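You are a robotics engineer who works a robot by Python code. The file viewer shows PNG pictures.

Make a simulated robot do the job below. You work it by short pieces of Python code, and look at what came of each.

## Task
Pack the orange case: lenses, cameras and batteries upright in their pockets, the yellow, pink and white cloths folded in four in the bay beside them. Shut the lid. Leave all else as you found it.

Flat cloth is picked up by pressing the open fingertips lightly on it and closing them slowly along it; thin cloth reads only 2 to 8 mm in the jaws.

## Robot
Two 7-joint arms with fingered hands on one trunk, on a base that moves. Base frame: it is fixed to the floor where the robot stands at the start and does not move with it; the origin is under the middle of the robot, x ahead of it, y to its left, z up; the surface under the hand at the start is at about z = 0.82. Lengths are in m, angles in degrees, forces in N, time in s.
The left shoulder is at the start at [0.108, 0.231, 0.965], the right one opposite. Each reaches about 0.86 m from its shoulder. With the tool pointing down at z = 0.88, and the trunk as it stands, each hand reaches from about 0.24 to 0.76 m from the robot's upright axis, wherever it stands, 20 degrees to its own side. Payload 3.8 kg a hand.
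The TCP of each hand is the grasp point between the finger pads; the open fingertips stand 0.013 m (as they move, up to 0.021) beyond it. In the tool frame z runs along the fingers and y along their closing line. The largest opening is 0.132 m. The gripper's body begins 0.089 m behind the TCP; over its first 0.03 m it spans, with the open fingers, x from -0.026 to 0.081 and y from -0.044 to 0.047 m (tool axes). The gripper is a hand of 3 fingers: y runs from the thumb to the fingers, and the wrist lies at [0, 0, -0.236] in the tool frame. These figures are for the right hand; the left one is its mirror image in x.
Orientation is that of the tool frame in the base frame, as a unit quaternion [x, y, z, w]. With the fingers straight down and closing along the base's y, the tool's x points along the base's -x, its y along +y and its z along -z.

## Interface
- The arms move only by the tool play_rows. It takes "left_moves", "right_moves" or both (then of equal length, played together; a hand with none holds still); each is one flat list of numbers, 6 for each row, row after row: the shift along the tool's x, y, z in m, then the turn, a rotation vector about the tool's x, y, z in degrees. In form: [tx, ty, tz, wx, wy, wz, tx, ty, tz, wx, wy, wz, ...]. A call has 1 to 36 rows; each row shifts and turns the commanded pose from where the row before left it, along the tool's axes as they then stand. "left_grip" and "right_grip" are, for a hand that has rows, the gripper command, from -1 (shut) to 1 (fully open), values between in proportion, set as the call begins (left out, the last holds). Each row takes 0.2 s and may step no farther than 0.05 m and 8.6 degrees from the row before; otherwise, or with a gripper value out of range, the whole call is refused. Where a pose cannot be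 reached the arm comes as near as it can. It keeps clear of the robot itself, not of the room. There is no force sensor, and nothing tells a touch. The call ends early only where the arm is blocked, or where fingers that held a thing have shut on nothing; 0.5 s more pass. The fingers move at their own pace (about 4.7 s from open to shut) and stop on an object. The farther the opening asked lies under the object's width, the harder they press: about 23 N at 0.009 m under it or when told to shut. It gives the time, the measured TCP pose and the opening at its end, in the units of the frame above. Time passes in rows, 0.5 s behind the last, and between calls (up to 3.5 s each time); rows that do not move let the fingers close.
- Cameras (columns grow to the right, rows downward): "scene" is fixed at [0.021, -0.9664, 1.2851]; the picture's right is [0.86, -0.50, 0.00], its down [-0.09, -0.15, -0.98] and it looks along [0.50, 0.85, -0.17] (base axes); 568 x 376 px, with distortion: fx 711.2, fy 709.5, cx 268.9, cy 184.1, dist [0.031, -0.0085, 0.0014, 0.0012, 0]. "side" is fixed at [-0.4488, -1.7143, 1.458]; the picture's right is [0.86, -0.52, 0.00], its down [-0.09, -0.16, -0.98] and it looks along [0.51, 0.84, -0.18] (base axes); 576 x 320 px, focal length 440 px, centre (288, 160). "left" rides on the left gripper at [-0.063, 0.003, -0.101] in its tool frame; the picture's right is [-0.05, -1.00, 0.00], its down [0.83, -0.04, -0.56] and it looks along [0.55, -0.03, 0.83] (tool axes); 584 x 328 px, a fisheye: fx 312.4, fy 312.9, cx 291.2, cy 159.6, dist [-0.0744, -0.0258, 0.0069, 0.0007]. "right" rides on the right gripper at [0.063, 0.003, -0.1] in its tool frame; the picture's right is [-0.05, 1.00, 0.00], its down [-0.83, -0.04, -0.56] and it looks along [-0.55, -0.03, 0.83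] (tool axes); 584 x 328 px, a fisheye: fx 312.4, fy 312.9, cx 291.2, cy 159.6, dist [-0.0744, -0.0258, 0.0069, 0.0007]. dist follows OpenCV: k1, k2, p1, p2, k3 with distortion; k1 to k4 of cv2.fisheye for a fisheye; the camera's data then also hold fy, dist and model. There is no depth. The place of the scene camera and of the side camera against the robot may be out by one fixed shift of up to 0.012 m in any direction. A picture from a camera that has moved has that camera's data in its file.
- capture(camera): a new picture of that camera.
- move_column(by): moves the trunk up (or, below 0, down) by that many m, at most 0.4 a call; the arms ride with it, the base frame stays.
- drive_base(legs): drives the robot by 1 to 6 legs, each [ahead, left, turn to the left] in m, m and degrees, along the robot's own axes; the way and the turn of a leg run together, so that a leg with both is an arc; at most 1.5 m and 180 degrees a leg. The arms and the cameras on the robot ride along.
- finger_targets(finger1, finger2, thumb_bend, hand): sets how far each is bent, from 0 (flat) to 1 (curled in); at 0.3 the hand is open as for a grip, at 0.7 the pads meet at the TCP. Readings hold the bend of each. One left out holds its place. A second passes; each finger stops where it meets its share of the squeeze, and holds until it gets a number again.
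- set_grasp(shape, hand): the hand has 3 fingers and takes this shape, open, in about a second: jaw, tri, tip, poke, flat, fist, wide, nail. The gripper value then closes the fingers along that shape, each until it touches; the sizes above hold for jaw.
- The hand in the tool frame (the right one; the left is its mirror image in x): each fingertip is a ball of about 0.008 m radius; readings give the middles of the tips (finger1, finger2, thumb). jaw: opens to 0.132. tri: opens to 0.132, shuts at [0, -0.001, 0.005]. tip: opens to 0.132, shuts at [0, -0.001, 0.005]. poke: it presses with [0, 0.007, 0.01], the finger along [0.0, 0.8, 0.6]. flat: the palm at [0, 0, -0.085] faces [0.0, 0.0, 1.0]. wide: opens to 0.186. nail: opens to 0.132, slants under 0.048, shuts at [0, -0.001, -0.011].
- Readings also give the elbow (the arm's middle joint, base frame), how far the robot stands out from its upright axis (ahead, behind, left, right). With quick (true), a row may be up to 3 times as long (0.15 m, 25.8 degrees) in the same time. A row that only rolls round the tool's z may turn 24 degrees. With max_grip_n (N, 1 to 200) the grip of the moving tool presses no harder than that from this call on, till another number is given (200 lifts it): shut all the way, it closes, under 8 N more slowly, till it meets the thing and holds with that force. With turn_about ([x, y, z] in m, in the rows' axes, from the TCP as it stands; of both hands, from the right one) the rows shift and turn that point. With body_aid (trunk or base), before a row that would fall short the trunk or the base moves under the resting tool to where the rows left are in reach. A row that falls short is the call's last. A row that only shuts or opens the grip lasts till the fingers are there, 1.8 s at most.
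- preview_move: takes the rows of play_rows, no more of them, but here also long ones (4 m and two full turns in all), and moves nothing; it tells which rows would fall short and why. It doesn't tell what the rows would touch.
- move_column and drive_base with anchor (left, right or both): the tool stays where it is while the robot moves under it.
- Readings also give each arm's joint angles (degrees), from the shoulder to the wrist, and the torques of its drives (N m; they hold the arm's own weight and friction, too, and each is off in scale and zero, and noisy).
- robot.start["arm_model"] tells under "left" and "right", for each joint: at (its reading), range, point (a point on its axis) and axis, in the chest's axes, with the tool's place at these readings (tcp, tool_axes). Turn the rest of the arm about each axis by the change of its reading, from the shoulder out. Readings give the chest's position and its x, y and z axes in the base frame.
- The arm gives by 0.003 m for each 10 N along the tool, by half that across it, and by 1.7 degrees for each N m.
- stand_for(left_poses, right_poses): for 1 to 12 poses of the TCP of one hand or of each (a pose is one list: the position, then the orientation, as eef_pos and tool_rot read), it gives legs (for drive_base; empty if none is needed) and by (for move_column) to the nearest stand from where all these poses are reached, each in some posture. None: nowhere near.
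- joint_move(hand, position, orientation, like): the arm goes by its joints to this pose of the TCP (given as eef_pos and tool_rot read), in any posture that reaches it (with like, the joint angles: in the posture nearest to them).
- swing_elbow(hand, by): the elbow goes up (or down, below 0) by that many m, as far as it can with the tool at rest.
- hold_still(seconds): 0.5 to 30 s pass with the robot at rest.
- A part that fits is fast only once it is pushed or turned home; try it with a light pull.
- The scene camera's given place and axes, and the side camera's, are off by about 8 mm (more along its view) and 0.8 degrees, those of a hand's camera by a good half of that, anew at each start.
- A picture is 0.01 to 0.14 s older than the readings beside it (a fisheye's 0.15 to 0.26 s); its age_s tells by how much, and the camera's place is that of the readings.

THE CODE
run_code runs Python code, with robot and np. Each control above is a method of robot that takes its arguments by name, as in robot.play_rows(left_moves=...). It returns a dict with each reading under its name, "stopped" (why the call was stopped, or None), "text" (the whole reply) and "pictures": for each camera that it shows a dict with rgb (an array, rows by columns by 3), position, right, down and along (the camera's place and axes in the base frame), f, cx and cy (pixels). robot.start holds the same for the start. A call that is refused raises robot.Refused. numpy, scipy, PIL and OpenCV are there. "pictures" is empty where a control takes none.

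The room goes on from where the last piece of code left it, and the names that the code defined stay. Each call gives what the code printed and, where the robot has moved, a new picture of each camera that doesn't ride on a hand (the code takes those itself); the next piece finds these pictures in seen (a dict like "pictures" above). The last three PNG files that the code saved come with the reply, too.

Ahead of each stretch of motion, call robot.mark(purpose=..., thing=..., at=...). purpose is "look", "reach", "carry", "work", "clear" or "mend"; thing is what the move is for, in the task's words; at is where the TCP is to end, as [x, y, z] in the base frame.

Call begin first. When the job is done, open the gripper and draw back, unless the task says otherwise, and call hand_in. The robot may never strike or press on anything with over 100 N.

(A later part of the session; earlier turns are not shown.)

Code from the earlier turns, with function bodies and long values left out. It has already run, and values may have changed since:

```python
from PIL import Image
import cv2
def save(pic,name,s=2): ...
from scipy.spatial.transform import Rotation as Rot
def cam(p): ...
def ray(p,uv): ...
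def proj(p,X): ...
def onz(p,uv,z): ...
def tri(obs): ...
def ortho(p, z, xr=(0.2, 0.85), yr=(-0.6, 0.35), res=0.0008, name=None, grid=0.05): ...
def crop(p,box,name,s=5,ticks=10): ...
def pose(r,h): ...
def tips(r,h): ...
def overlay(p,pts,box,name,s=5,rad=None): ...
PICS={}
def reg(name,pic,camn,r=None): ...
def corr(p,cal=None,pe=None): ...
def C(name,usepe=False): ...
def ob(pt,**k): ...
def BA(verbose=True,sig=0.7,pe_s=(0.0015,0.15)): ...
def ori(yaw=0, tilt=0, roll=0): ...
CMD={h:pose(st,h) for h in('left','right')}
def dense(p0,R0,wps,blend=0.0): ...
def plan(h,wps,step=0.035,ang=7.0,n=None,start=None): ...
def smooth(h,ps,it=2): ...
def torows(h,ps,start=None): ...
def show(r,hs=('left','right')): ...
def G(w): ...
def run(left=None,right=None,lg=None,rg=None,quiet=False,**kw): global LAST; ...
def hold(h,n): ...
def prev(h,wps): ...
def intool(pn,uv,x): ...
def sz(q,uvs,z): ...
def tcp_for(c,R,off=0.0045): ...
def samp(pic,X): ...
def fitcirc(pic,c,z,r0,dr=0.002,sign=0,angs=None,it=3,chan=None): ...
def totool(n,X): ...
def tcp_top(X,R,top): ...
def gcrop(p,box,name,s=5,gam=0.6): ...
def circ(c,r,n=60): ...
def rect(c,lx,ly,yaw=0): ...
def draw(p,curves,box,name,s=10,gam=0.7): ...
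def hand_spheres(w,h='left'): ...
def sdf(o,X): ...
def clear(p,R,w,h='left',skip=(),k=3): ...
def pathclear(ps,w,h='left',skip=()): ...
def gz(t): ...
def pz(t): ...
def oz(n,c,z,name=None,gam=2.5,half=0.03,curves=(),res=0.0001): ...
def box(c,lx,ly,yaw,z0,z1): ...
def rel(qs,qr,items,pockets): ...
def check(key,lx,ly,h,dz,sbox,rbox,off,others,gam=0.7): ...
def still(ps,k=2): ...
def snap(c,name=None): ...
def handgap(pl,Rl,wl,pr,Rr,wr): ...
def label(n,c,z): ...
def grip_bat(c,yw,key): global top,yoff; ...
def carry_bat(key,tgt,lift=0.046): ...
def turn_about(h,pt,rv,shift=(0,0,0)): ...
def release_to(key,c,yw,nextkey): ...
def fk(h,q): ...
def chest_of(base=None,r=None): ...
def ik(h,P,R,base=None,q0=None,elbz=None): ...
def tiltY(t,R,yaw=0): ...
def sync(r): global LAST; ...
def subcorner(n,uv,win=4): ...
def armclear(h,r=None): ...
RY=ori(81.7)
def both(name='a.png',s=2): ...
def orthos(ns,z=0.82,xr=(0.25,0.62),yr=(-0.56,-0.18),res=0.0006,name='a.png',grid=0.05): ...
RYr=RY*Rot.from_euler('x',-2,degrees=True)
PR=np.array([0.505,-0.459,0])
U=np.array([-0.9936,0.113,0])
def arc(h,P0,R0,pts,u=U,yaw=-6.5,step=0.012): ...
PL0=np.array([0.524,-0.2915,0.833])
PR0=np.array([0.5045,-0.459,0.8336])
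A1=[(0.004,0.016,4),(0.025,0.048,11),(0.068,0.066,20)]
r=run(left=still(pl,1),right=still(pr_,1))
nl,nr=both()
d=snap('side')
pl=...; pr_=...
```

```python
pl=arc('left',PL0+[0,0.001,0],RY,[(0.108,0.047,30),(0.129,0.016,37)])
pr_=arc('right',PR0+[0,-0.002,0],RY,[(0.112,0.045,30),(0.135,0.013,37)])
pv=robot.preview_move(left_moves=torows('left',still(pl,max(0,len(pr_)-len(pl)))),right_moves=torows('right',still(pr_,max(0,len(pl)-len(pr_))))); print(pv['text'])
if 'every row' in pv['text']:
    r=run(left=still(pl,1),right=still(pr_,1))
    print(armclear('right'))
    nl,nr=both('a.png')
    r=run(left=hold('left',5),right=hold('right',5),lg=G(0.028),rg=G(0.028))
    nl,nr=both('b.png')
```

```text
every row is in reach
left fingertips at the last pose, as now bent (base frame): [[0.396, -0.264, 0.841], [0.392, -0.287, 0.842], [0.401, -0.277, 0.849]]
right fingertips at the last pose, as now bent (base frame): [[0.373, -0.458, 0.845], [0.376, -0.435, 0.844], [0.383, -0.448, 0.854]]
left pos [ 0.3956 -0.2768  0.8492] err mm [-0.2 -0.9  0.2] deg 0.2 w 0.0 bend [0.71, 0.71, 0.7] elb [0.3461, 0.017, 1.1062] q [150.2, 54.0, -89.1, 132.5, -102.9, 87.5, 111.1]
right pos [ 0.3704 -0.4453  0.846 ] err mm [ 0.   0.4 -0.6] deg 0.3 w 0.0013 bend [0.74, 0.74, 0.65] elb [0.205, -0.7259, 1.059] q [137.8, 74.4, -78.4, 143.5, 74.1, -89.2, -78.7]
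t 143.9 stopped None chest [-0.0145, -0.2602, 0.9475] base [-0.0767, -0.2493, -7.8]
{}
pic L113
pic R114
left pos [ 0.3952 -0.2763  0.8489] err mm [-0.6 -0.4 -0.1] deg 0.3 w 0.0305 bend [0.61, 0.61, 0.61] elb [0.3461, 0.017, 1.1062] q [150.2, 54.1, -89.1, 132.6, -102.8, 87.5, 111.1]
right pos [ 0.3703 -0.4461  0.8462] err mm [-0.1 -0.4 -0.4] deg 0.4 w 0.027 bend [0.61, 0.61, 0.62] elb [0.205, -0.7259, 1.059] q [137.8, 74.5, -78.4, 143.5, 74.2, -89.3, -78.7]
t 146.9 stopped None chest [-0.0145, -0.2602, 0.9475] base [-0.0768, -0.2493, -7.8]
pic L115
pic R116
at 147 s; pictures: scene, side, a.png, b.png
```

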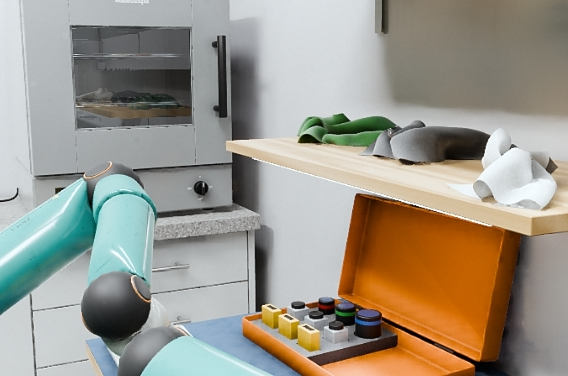

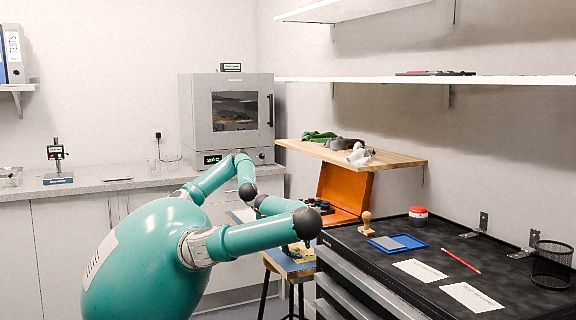

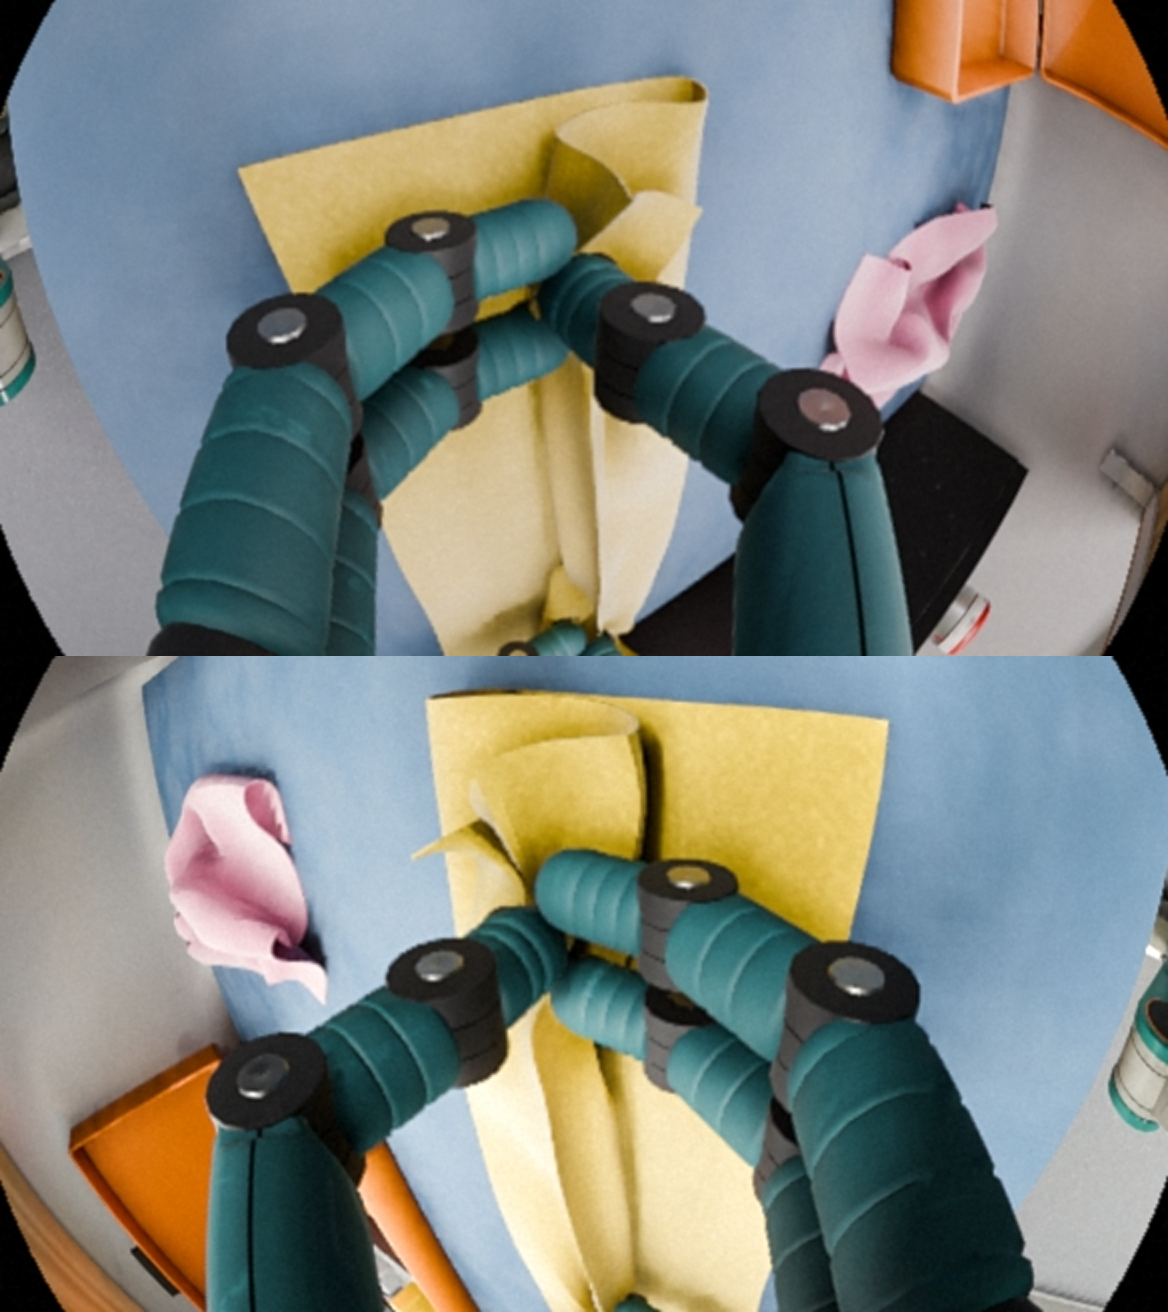

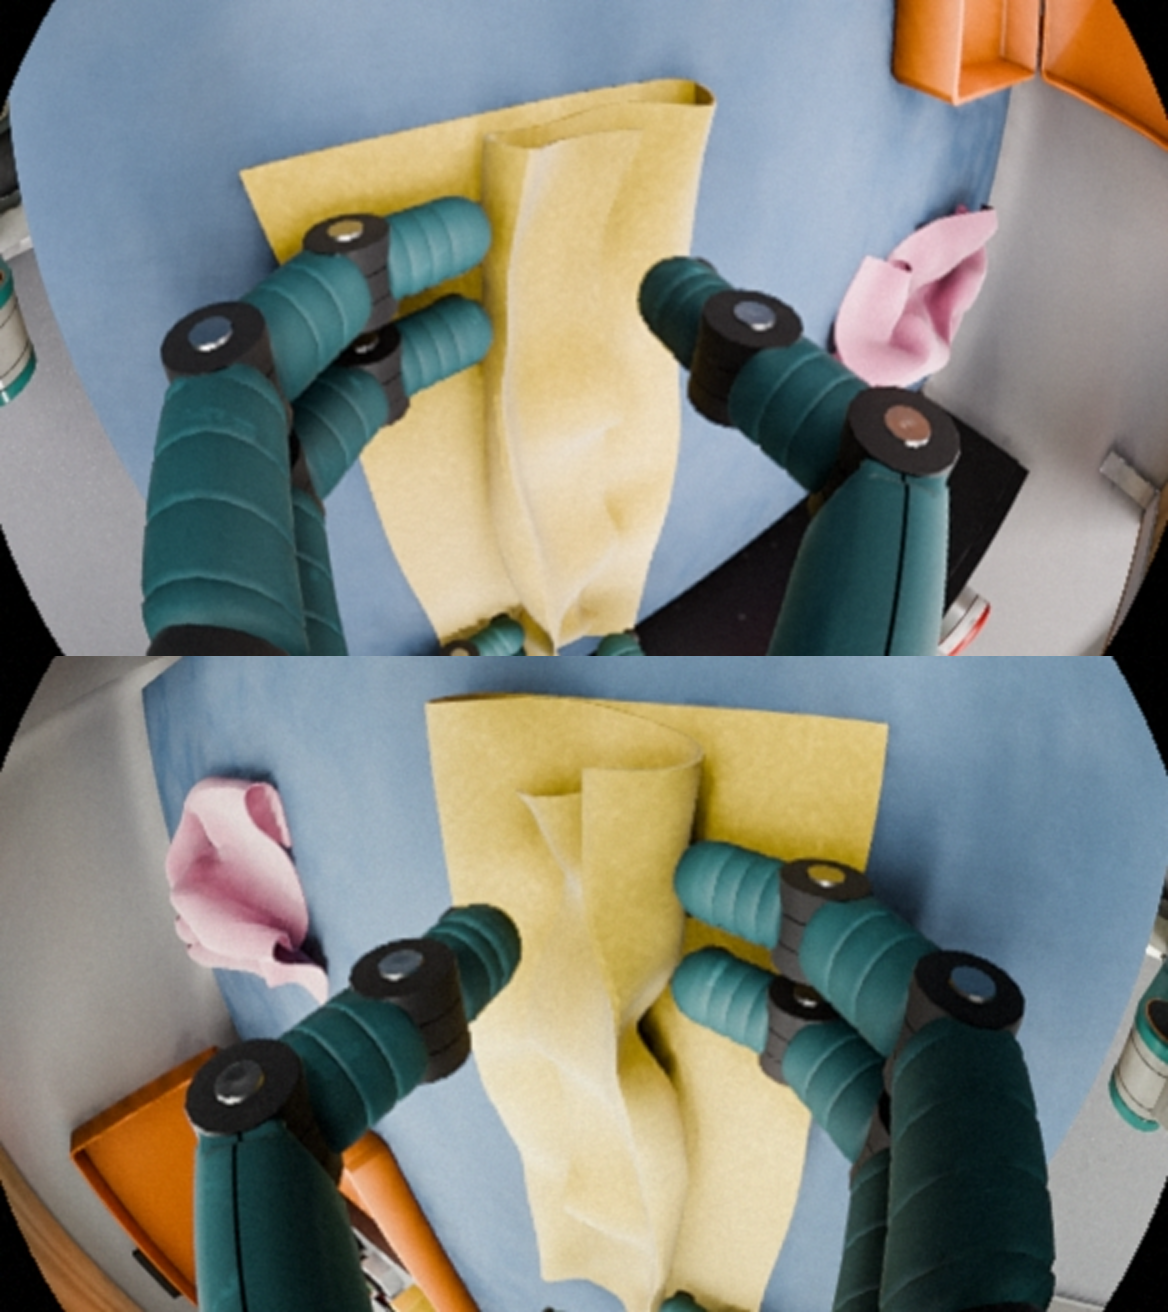

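```python
orthos(['L115','R116'],z=0.83,xr=(0.3,0.52),yr=(-0.52,-0.2),res=0.00045,grid=0.02)
def enh(n,box,s=4):
    x0,y0,x1,y1=box; im=PICS[n]['rgb'].astype(np.uint8)
    lab=cv2.cvtColor(im,cv2.COLOR_RGB2LAB); lab[...,0]=cv2.createCLAHE(4.0,(6,4)).apply(lab[...,0])
    q=dict(PICS[n]);q['rgb']=cv2.cvtColor(lab,cv2.COLOR_LAB2RGB); return crop(q,box,None,s)
Image.fromarray(np.hstack([enh('L115',(200,20,380,328)),enh('R116',(200,10,380,318))])).save('b.png')
```

```text
at 147 s; pictures: a.png, b.png
```

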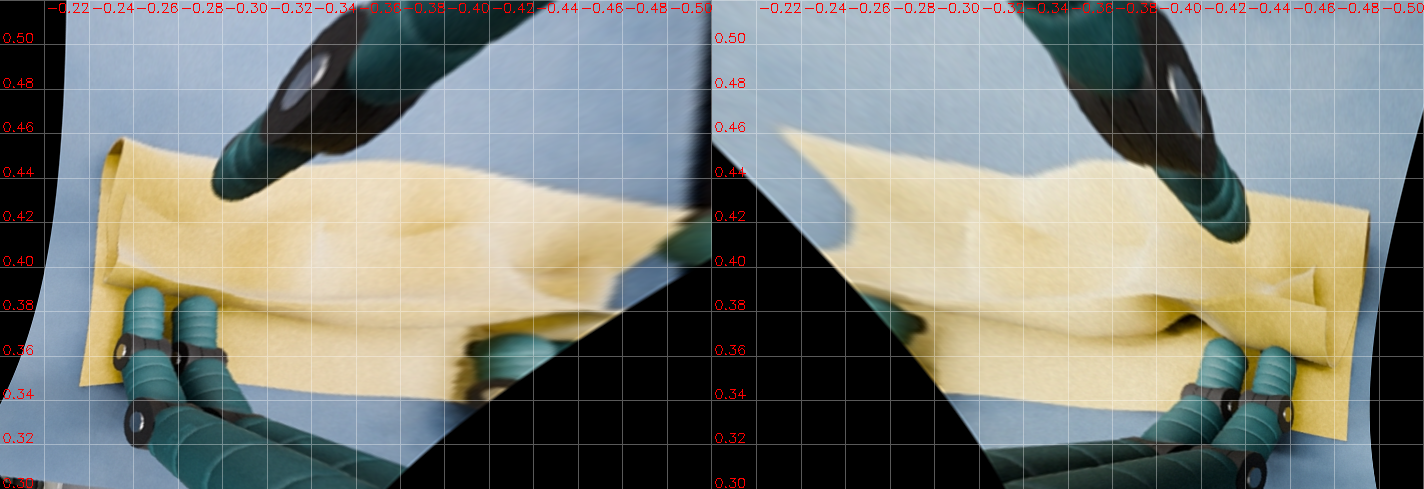

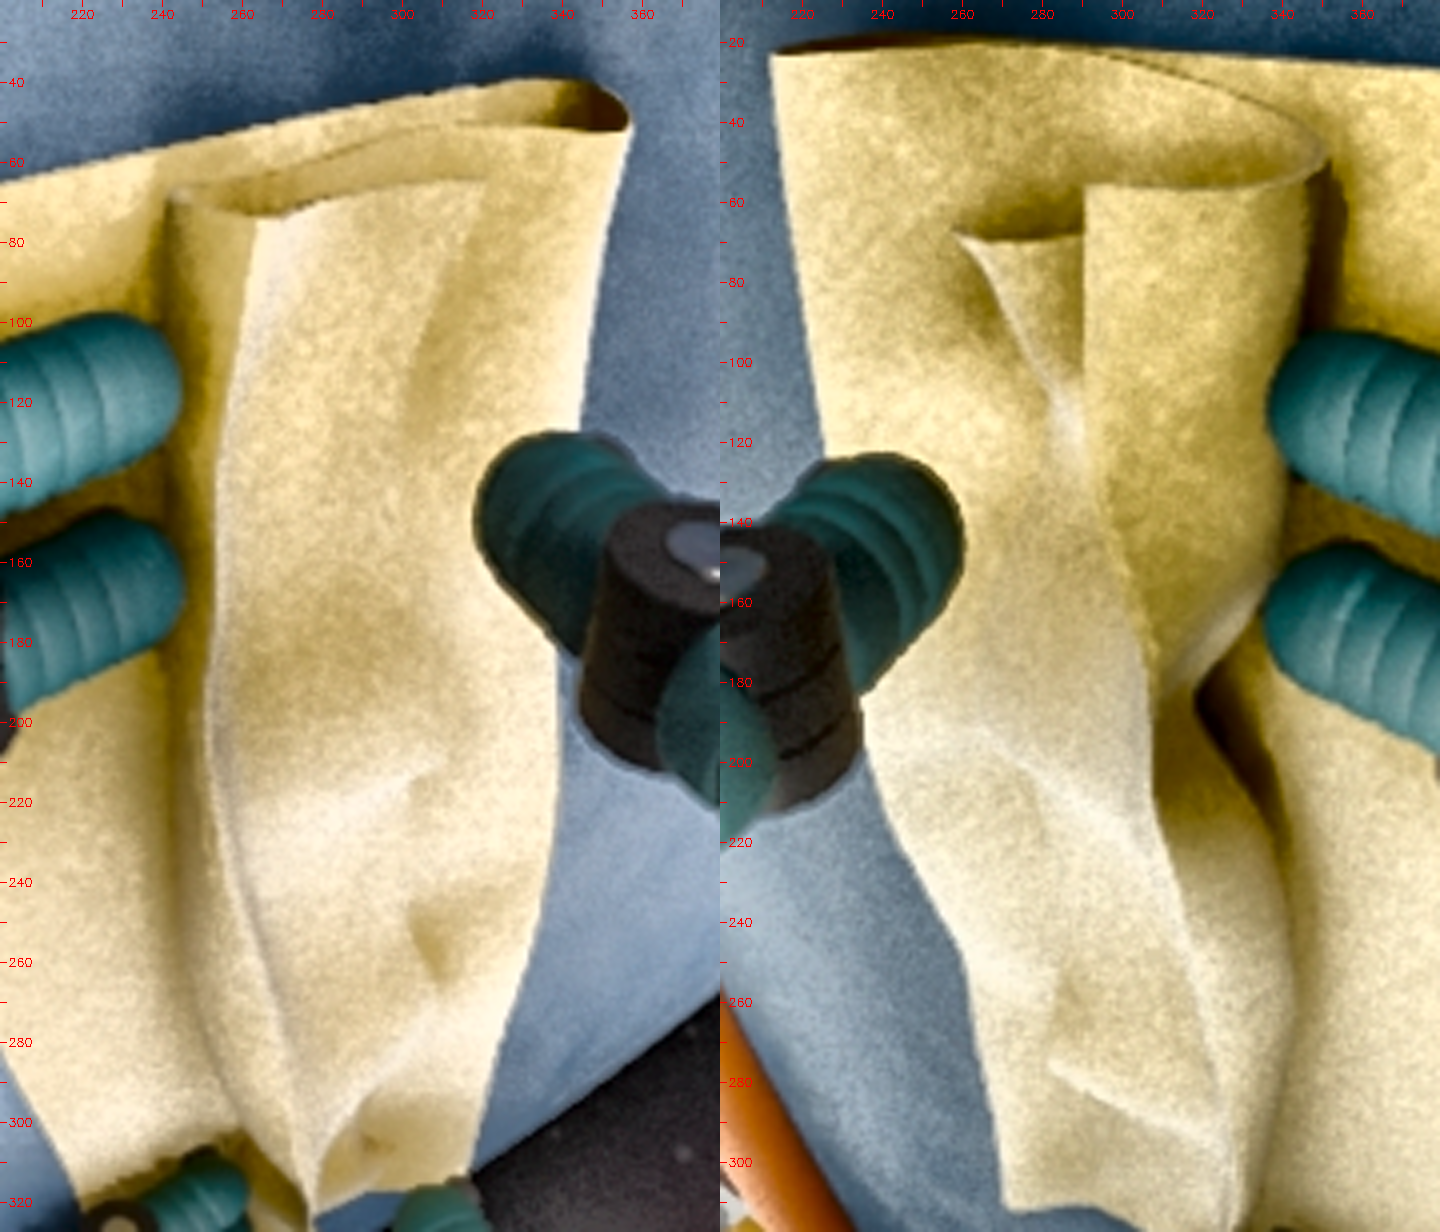

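```python
RF=ori(83.5)*Rot.from_euler('x',-1.5,degrees=True)
pl0=CMD['left'][0];pr0=CMD['right'][0]
robot.mark(purpose='mend',thing='yellow cloth',at=[0.42,-0.285,0.835])
pl=plan('left',[(pl0+[-0.003,0,0.022],tiltY(28,RY,-6.5),0.012),((0.418,-0.283,0.885),RF)],ang=7)
pr_=plan('right',[(pr0+[-0.001,0,0.025],tiltY(28,RY,-6.5),0.012),((0.395,-0.445,0.885),RF)],ang=7)
r=run(left=pl[:2],right=pr_[:2],quiet=True)
r=run(left=still(pl[2:]),right=still(pr_[2:]),lg=G(0.012),rg=G(0.012))
nl,nr=snap('left'),snap('right')
orthos([nl,nr],z=0.825,xr=(0.3,0.52),yr=(-0.52,-0.2),res=0.00045,grid=0.02)
Image.fromarray(np.hstack([enh(nl,(150,20,390,328),3),enh(nr,(190,10,430,318),3)])).save('b.png')
```

```text
left pos [ 0.4174 -0.2827  0.8841] err mm [-0.6  0.3 -0.9] deg 0.3 w 0.0115 bend [0.66, 0.67, 0.66] elb [0.357, 0.0061, 1.0868] q [145.5, 51.7, -82.3, 94.0, -65.1, 94.5, 75.5]
right pos [ 0.3942 -0.4453  0.8845] err mm [-0.8 -0.3 -0.5] deg 0.2 w 0.0125 bend [0.67, 0.67, 0.66] elb [0.236, -0.69, 1.067] q [139.7, 66.0, -76.9, 102.2, 112.9, -98.9, -112.3]
t 150.0 stopped None chest [-0.0151, -0.2603, 0.9481] base [-0.0768, -0.2493, -7.8]
pic L117
pic R118
at 150 s; pictures: scene, side, a.png, b.png
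```

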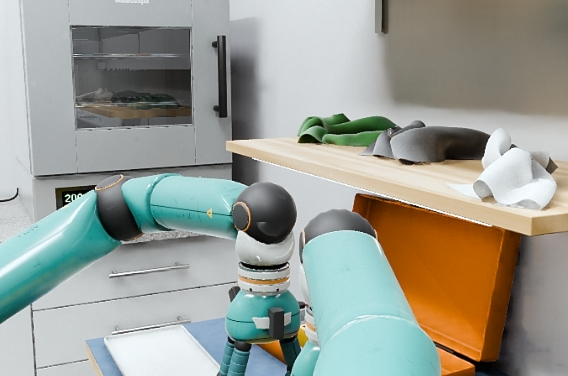

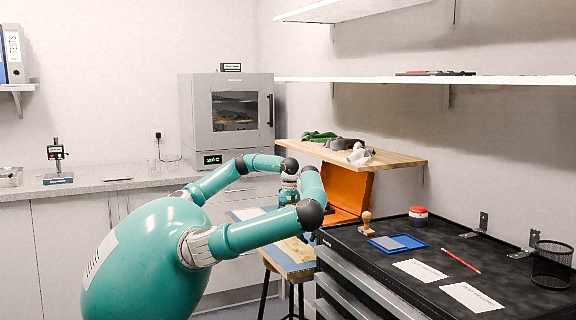

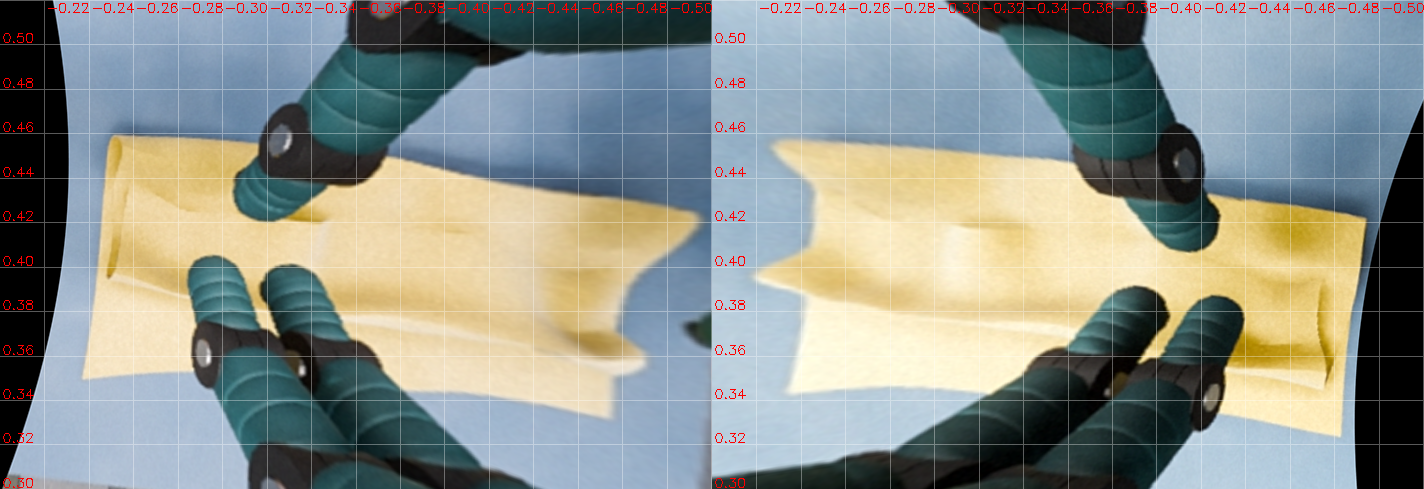

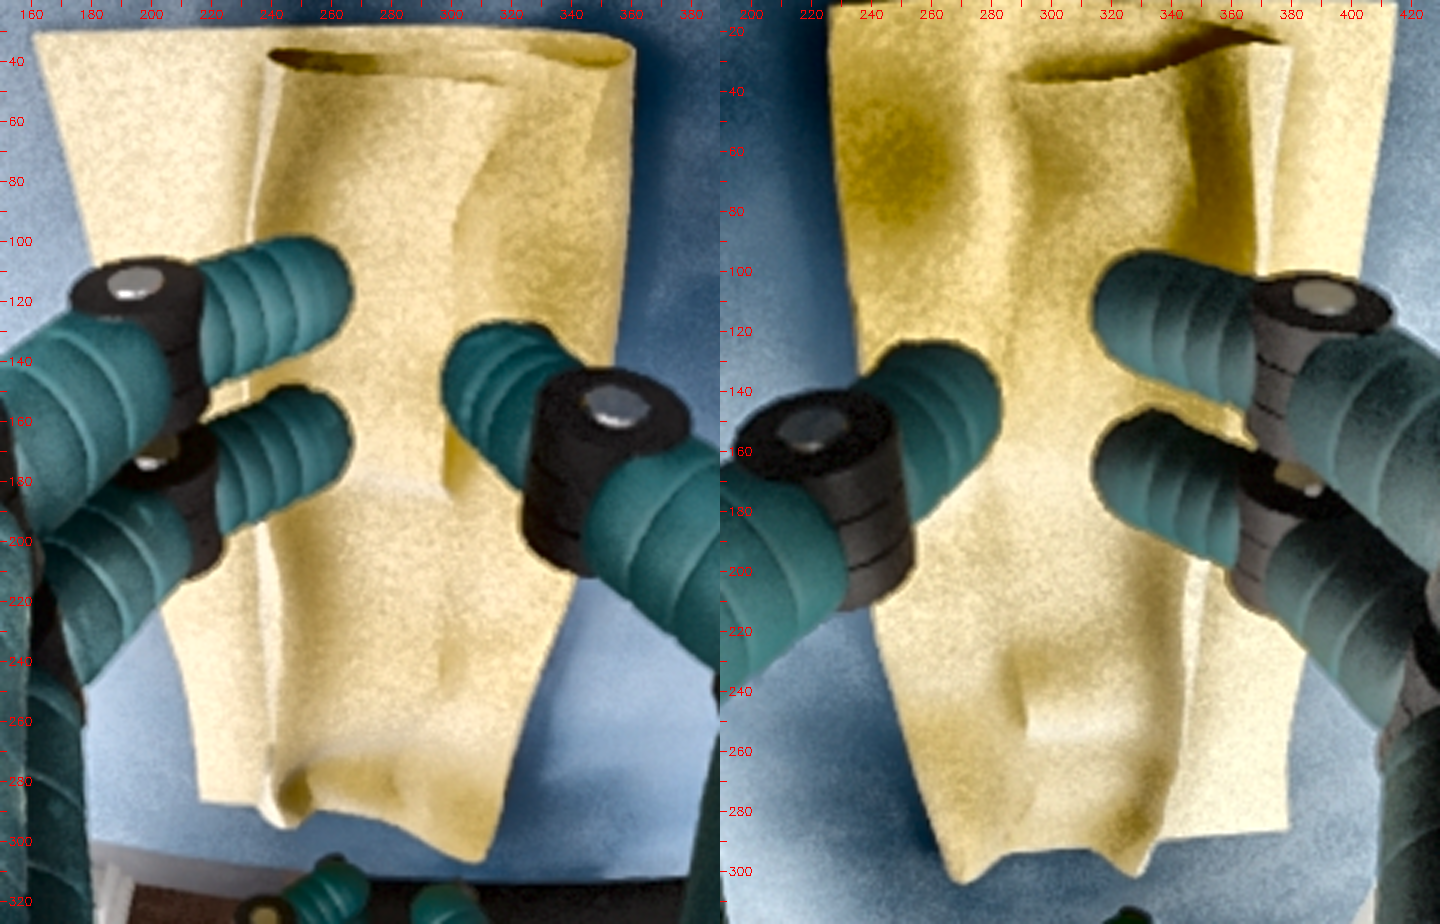

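```python
RF=ori(83.5)*Rot.from_euler('x',-1.0,degrees=True)
QL=np.array([0.427,-0.282,0]);QR=np.array([0.400,-0.443,0])
r=run(left=still(plan('left',[(QL+[0,0,0.85],RF,0.02),(QL+[0,0,0.8322],RF,0.009)]),1),right=still(plan('right',[(QR+[0,0,0.85],RF,0.02),(QR+[0,0,0.8332],RF,0.009)]),1))
nl,nr=snap('left'),snap('right')
Image.fromarray(np.hstack([enh(nl,(130,0,430,328),2),enh(nr,(160,0,460,328),2)])).save('b.png')
```

```text
left pos [ 0.4268 -0.2816  0.8332] err mm [-0.2  0.4  1. ] deg 0.3 w 0.0123 bend [0.67, 0.67, 0.66] elb [0.3641, 0.0099, 1.0671] q [141.6, 52.0, -85.7, 96.8, -69.2, 88.5, 76.0]
right pos [ 0.3991 -0.4431  0.8356] err mm [-0.9 -0.1  2.4] deg 0.1 w 0.012 bend [0.67, 0.67, 0.66] elb [0.2418, -0.694, 1.045] q [134.5, 65.6, -78.0, 105.5, 107.9, -94.0, -111.0]
t 151.5 stopped None chest [-0.0155, -0.2601, 0.9484] base [-0.0768, -0.2493, -7.8]
pic L119
pic R120
at 152 s; pictures: scene, side, b.png
```

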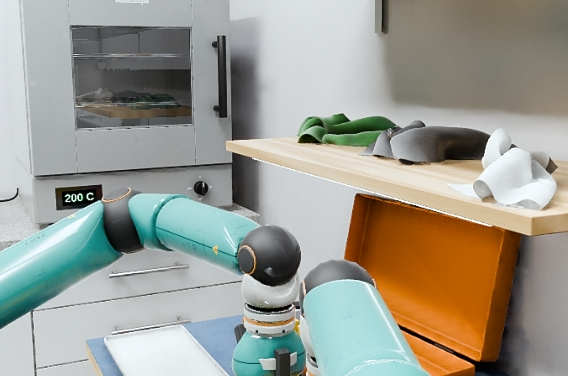

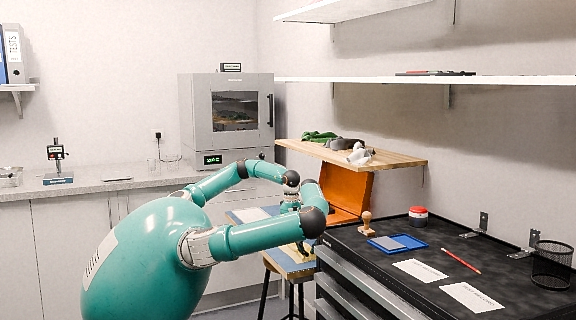

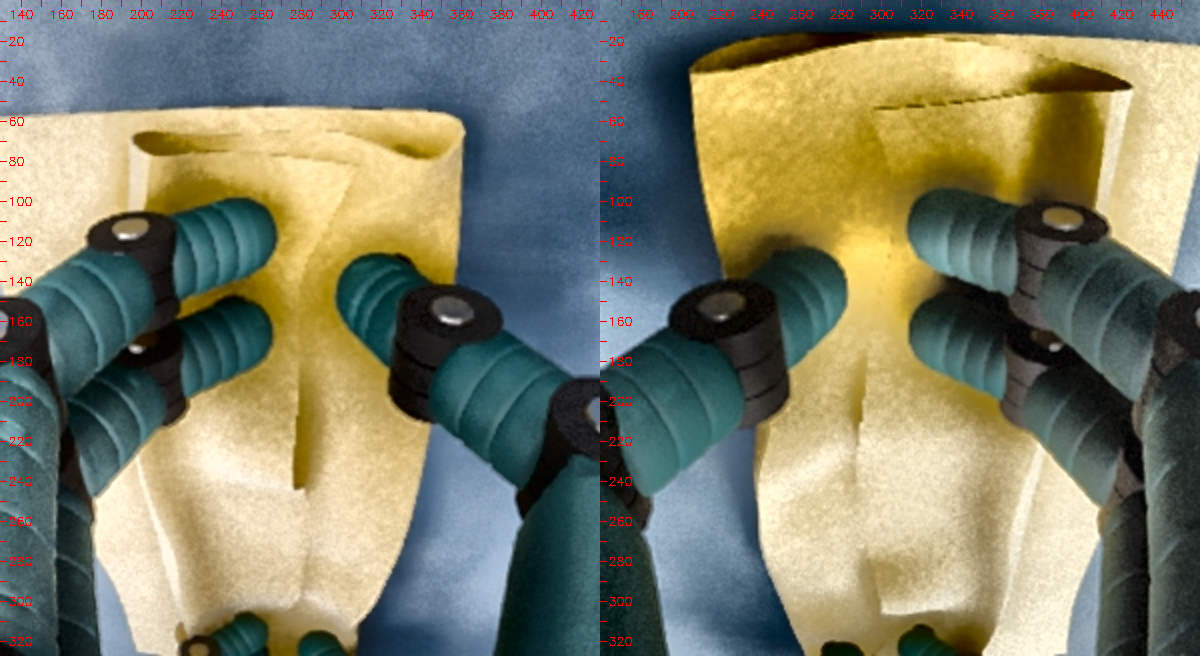

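```python
r=run(left=plan('left',[(QL+U*0.028+[0,0,0.8316],RF)],n=10),right=plan('right',[(QR+U*0.028+[0,0,0.8336],RF)],n=10),lg=G(0.068),rg=G(0.068))
print(r['right_fingertips'],r['left_fingertips'])
nl,nr=snap('left'),snap('right')
orthos([nl,nr],z=0.823,xr=(0.28,0.5),yr=(-0.52,-0.2),res=0.00045,grid=0.02)
Image.fromarray(np.hstack([enh(nl,(80,0,430,328),2),enh(nr,(160,0,510,328),2)])).save('b.png')
```

```text
left pos [ 0.3999 -0.2787  0.8331] err mm [0.7 0.1 1.5] deg 0.4 w 0.0653 bend [0.52, 0.5, 0.5] elb [0.362, 0.0181, 1.071] q [142.2, 53.5, -84.9, 103.0, -68.6, 87.7, 80.7]
right pos [ 0.3717 -0.4401  0.8346] err mm [-0.5 -0.3  1. ] deg 0.1 w 0.0365 bend [0.62, 0.62, 0.58] elb [0.2329, -0.7021, 1.05] q [135.6, 67.9, -78.4, 111.8, 109.4, -92.7, -106.8]
t 154.1 stopped None chest [-0.015, -0.2601, 0.9481] base [-0.0767, -0.2493, -7.8]
[[0.0115, 0.0216, 0.0048], [-0.0122, 0.0211, 0.0041], [0.0006, -0.0277, 0.0035]] [[-0.0121, 0.0381, 0.0047], [0.0112, 0.0416, 0.0047], [0.0002, -0.0427, 0.0041]]
pic L121
pic R122
at 154 s; pictures: scene, side, a.png, b.png
```

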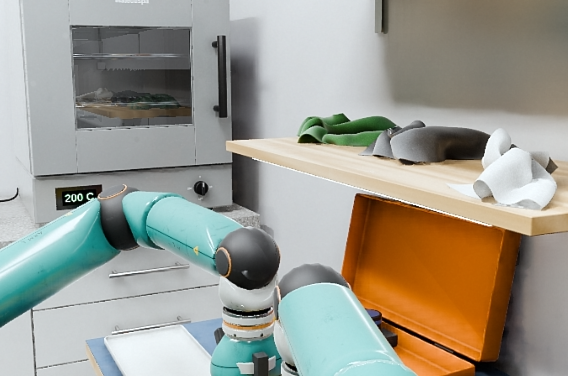

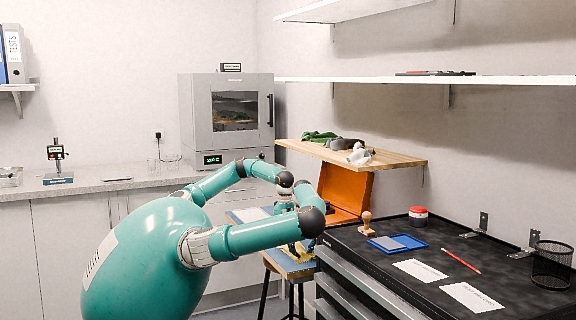

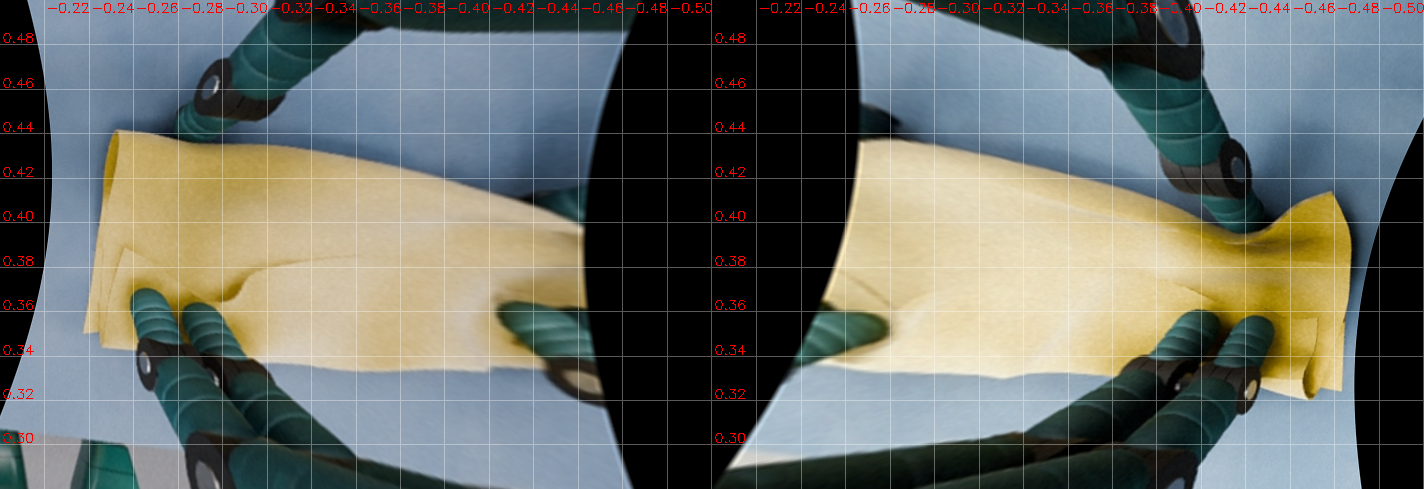

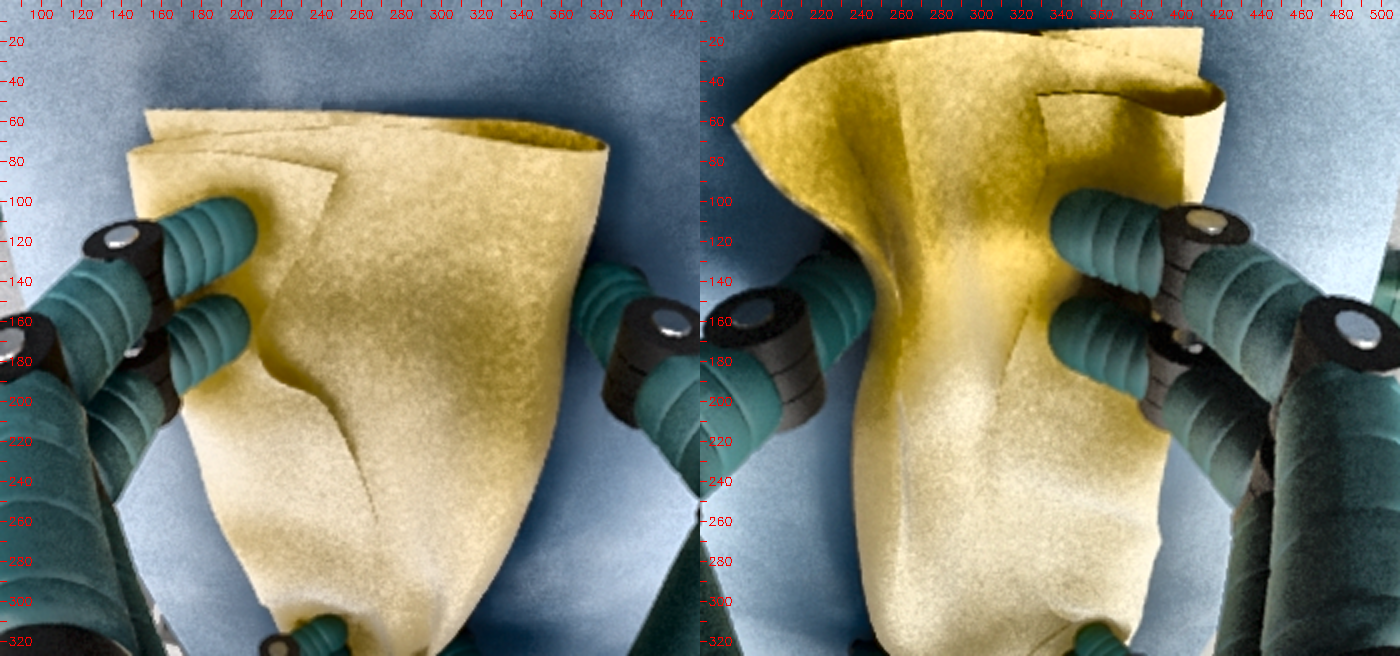

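```python
pl0=CMD['left'][0];pr0=CMD['right'][0]
RF=ori(83.5)*Rot.from_euler('x',-2.5,degrees=True)
robot.mark(purpose='mend',thing='yellow cloth',at=[0.43,-0.275,0.835])
pl=plan('left',[(pl0+[0.002,0,0.02],None,0.01),((0.425,-0.275,0.88),RF,0.015)])
pr_=plan('right',[(pr0+[0.004,0,0.02],None,0.01),((0.40,-0.455,0.88),RF,0.015)])
r=run(left=pl[:2],right=pr_[:2],lg=G(0.066),rg=G(0.037),quiet=True)
r=run(left=still(pl[2:]),right=still(pr_[2:]),lg=G(0.05),rg=G(0.05))
nl,nr=snap('left'),snap('right')
orthos([nl,nr],z=0.823,xr=(0.28,0.5),yr=(-0.52,-0.2),res=0.00045,grid=0.02)
Image.fromarray(np.hstack([enh(nl,(80,0,430,328),2),enh(nr,(160,0,510,328),2)])).save('b.png')
```

```text
STOPPED t: 155.7
left_eef_pos: [0.4011, -0.2785, 0.8441]
left_tool_rot: [-0.667, 0.745, 0.005, -0.008]
left_grip_width: 0.065
left_shape: jaw
left_bend: [0.5, 0.5, 0.51]
left_fingertips: [[-0.0122, 0.0409, 0.005], [0.0117, 0.0398, 0.0046], [-0.0002, -0.041, 0.0035]]
left_joint angles: [143.0, 53.5, -84.3, 102.1, -67.7, 88.9, 80.3]
left_joint torques: [21.36, 2.54, 6.39, -2.61, 0.11, 0.05, -0.05]
left_elbow: [0.3598, 0.0181, 1.075]
right_eef_pos: [0.3745, -0.4402, 0.8471]
right_tool_rot: [-0.666, 0.746, 0.005, -0.007]
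right_grip_width: 0.0377
right_shape: jaw
right_bend: [0.59, 0.59, 0.58]
right_fingertips: [[0.0119, 0.0257, 0.0048], [-0.0113, 0.0277, 0.0052], [-0.0005, -0.0271, 0.0046]]
right_joint angles: [136.6, 67.6, -77.6, 110.4, 110.3, -94.3, -107.4]
right_joint torques: [13.79, 1.76, 6.07, -1.12, -0.03, 0.0, -0.03]
right_elbow: [0.233, -0.7001, 1.0539]
left joints allow a turn about the tool's z of: [250.0, -100.0]
right joints allow a turn about the tool's z of: [290.0, -70.0]
trunk travel left (down, up): [-0.242, 0.239]
robot x, y, heading: [-0.0768, -0.2493, -7.8]
stands out: [0.55, 0.3, 0.38, 0.46]
chest position: [-0.0149, -0.2602, 0.948]
chest axes: [[0.8041, -0.1099, -0.5843], [0.1354, 0.9908, 0.0], [0.5789, -0.0791, 0.8116]]
stopped in row 2 (left hand): the held thing left the tool; the commanded pose is now the measured one
left pos [ 0.4249 -0.2761  0.8803] err mm [-0.1 -1.1  0.3] deg 0.4 w 0.0508 bend [0.55, 0.55, 0.54] elb [0.3578, 0.0111, 1.084] q [144.7, 52.5, -82.7, 93.0, -64.9, 94.6, 74.1]
right pos [ 0.4    -0.455   0.8798] err mm [ 0.   0.  -0.2] deg 0.1 w 0.0505 bend [0.55, 0.55, 0.54] elb [0.2359, -0.6931, 1.0611] q [138.1, 66.4, -76.2, 100.8, 112.2, -99.8, -114.1]
t 157.6 stopped None chest [-0.0149, -0.2602, 0.948] base [-0.0768, -0.2493, -7.8]
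pic L123
pic R124
at 158 s; pictures: scene, side, a.png, b.png
```

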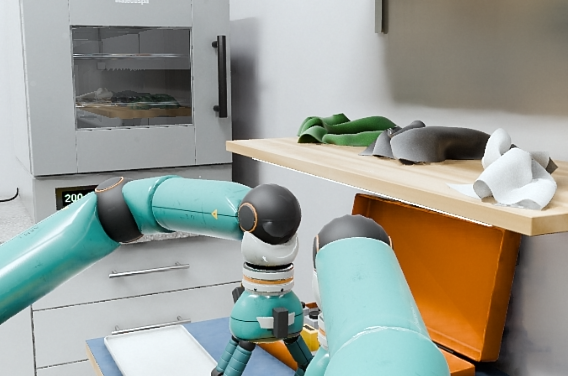

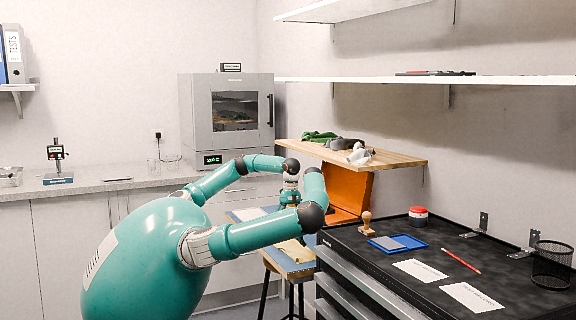

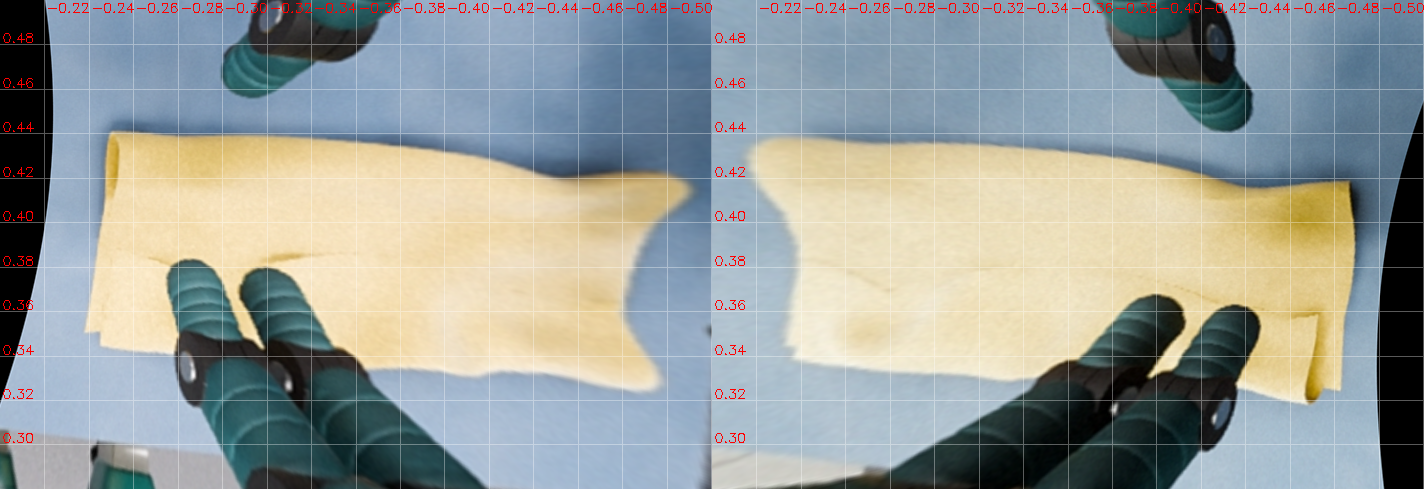

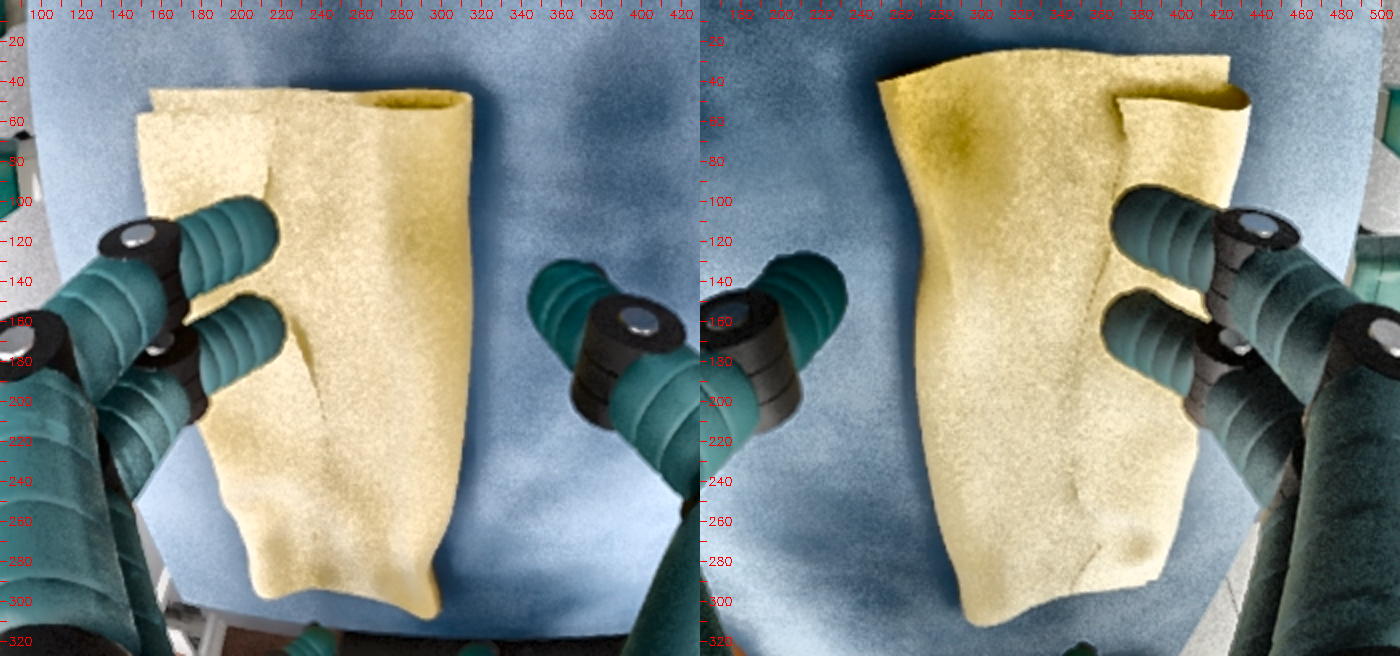

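```python
import inspect
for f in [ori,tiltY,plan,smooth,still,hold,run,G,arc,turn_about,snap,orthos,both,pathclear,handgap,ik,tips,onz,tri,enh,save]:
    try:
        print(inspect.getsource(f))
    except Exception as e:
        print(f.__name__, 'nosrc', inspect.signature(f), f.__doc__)
print(both('cur'))
```

```text
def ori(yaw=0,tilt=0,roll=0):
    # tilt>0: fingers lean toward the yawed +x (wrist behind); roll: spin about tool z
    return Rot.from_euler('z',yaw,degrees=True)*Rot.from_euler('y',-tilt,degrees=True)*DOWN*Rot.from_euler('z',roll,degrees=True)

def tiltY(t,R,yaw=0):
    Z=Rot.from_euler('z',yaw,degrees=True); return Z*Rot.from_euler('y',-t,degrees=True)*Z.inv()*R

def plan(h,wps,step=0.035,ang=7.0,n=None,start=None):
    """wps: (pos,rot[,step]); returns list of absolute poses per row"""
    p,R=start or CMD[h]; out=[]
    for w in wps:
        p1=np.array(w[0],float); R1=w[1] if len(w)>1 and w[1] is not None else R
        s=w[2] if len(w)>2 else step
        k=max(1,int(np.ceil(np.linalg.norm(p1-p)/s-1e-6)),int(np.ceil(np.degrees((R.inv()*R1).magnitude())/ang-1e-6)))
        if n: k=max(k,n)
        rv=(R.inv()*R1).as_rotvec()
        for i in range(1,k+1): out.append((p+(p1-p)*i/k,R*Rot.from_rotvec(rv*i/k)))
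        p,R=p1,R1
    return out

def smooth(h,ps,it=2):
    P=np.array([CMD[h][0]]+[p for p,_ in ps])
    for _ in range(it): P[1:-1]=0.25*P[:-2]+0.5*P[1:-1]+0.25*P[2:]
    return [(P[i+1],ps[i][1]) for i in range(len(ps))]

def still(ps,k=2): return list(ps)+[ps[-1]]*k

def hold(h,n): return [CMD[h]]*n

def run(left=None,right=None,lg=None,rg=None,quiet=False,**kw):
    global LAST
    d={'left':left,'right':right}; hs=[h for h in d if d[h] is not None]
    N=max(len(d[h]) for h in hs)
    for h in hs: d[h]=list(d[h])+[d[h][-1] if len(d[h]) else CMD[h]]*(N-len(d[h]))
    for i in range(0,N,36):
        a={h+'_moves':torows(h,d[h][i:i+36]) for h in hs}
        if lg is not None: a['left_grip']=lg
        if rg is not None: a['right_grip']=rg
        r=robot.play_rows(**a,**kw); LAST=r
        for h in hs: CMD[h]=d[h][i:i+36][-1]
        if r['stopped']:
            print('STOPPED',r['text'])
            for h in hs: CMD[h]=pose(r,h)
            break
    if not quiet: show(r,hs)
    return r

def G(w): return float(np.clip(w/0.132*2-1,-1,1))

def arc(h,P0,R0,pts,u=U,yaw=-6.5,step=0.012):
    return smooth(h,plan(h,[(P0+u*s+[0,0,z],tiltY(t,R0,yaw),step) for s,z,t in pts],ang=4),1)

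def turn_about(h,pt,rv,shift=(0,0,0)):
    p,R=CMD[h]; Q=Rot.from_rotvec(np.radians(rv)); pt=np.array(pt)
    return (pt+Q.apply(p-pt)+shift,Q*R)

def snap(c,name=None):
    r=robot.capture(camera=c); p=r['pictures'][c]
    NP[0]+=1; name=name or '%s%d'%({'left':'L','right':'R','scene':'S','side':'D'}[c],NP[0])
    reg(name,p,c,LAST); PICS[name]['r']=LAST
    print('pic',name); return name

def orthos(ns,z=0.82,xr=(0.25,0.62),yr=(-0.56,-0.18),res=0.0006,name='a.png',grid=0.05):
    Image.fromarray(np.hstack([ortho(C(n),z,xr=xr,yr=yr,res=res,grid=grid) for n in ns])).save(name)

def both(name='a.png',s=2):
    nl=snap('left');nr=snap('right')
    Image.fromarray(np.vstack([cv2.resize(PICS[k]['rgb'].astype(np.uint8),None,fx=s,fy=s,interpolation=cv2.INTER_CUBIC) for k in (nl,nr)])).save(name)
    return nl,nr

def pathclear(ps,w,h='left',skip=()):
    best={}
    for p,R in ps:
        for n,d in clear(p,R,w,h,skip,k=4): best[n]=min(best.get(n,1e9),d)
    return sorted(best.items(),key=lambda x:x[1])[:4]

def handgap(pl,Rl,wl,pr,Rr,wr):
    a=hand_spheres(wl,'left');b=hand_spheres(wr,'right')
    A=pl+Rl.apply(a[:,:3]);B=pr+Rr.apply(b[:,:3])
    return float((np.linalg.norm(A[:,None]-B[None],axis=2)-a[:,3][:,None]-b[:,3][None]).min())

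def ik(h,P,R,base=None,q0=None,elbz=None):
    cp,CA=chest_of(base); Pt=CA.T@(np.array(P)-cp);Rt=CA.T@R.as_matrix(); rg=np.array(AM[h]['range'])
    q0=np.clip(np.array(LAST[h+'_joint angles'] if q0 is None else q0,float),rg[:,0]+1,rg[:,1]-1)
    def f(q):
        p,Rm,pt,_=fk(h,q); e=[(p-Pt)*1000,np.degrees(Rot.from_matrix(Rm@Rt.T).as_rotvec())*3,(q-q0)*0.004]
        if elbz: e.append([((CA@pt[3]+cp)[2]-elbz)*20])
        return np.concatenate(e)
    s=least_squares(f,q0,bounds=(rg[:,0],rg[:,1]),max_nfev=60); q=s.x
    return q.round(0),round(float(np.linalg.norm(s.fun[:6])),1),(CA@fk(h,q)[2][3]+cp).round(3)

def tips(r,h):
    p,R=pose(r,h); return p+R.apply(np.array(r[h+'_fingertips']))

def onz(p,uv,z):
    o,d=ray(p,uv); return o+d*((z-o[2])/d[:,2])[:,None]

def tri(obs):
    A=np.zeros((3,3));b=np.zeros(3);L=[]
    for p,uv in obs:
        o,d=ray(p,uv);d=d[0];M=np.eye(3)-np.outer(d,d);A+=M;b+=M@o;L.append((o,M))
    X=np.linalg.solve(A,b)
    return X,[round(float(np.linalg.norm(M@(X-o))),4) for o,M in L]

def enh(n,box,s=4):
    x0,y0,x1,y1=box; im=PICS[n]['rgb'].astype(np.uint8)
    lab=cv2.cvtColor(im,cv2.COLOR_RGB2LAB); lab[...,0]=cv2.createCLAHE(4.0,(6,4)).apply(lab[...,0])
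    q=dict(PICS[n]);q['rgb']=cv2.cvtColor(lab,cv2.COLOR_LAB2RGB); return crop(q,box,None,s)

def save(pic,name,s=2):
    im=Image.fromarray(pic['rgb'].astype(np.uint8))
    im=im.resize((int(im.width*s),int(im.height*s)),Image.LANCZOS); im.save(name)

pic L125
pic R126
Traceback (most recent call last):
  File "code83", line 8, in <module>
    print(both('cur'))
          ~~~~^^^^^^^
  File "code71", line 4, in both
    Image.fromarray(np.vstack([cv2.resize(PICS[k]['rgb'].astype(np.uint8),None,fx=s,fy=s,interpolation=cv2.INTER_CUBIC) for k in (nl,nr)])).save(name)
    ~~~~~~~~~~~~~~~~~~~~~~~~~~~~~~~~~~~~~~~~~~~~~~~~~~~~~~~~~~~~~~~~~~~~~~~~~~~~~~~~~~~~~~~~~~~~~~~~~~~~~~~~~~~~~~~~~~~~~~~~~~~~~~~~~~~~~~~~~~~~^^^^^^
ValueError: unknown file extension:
at 158 s; pictures: none, as the robot has not moved
```

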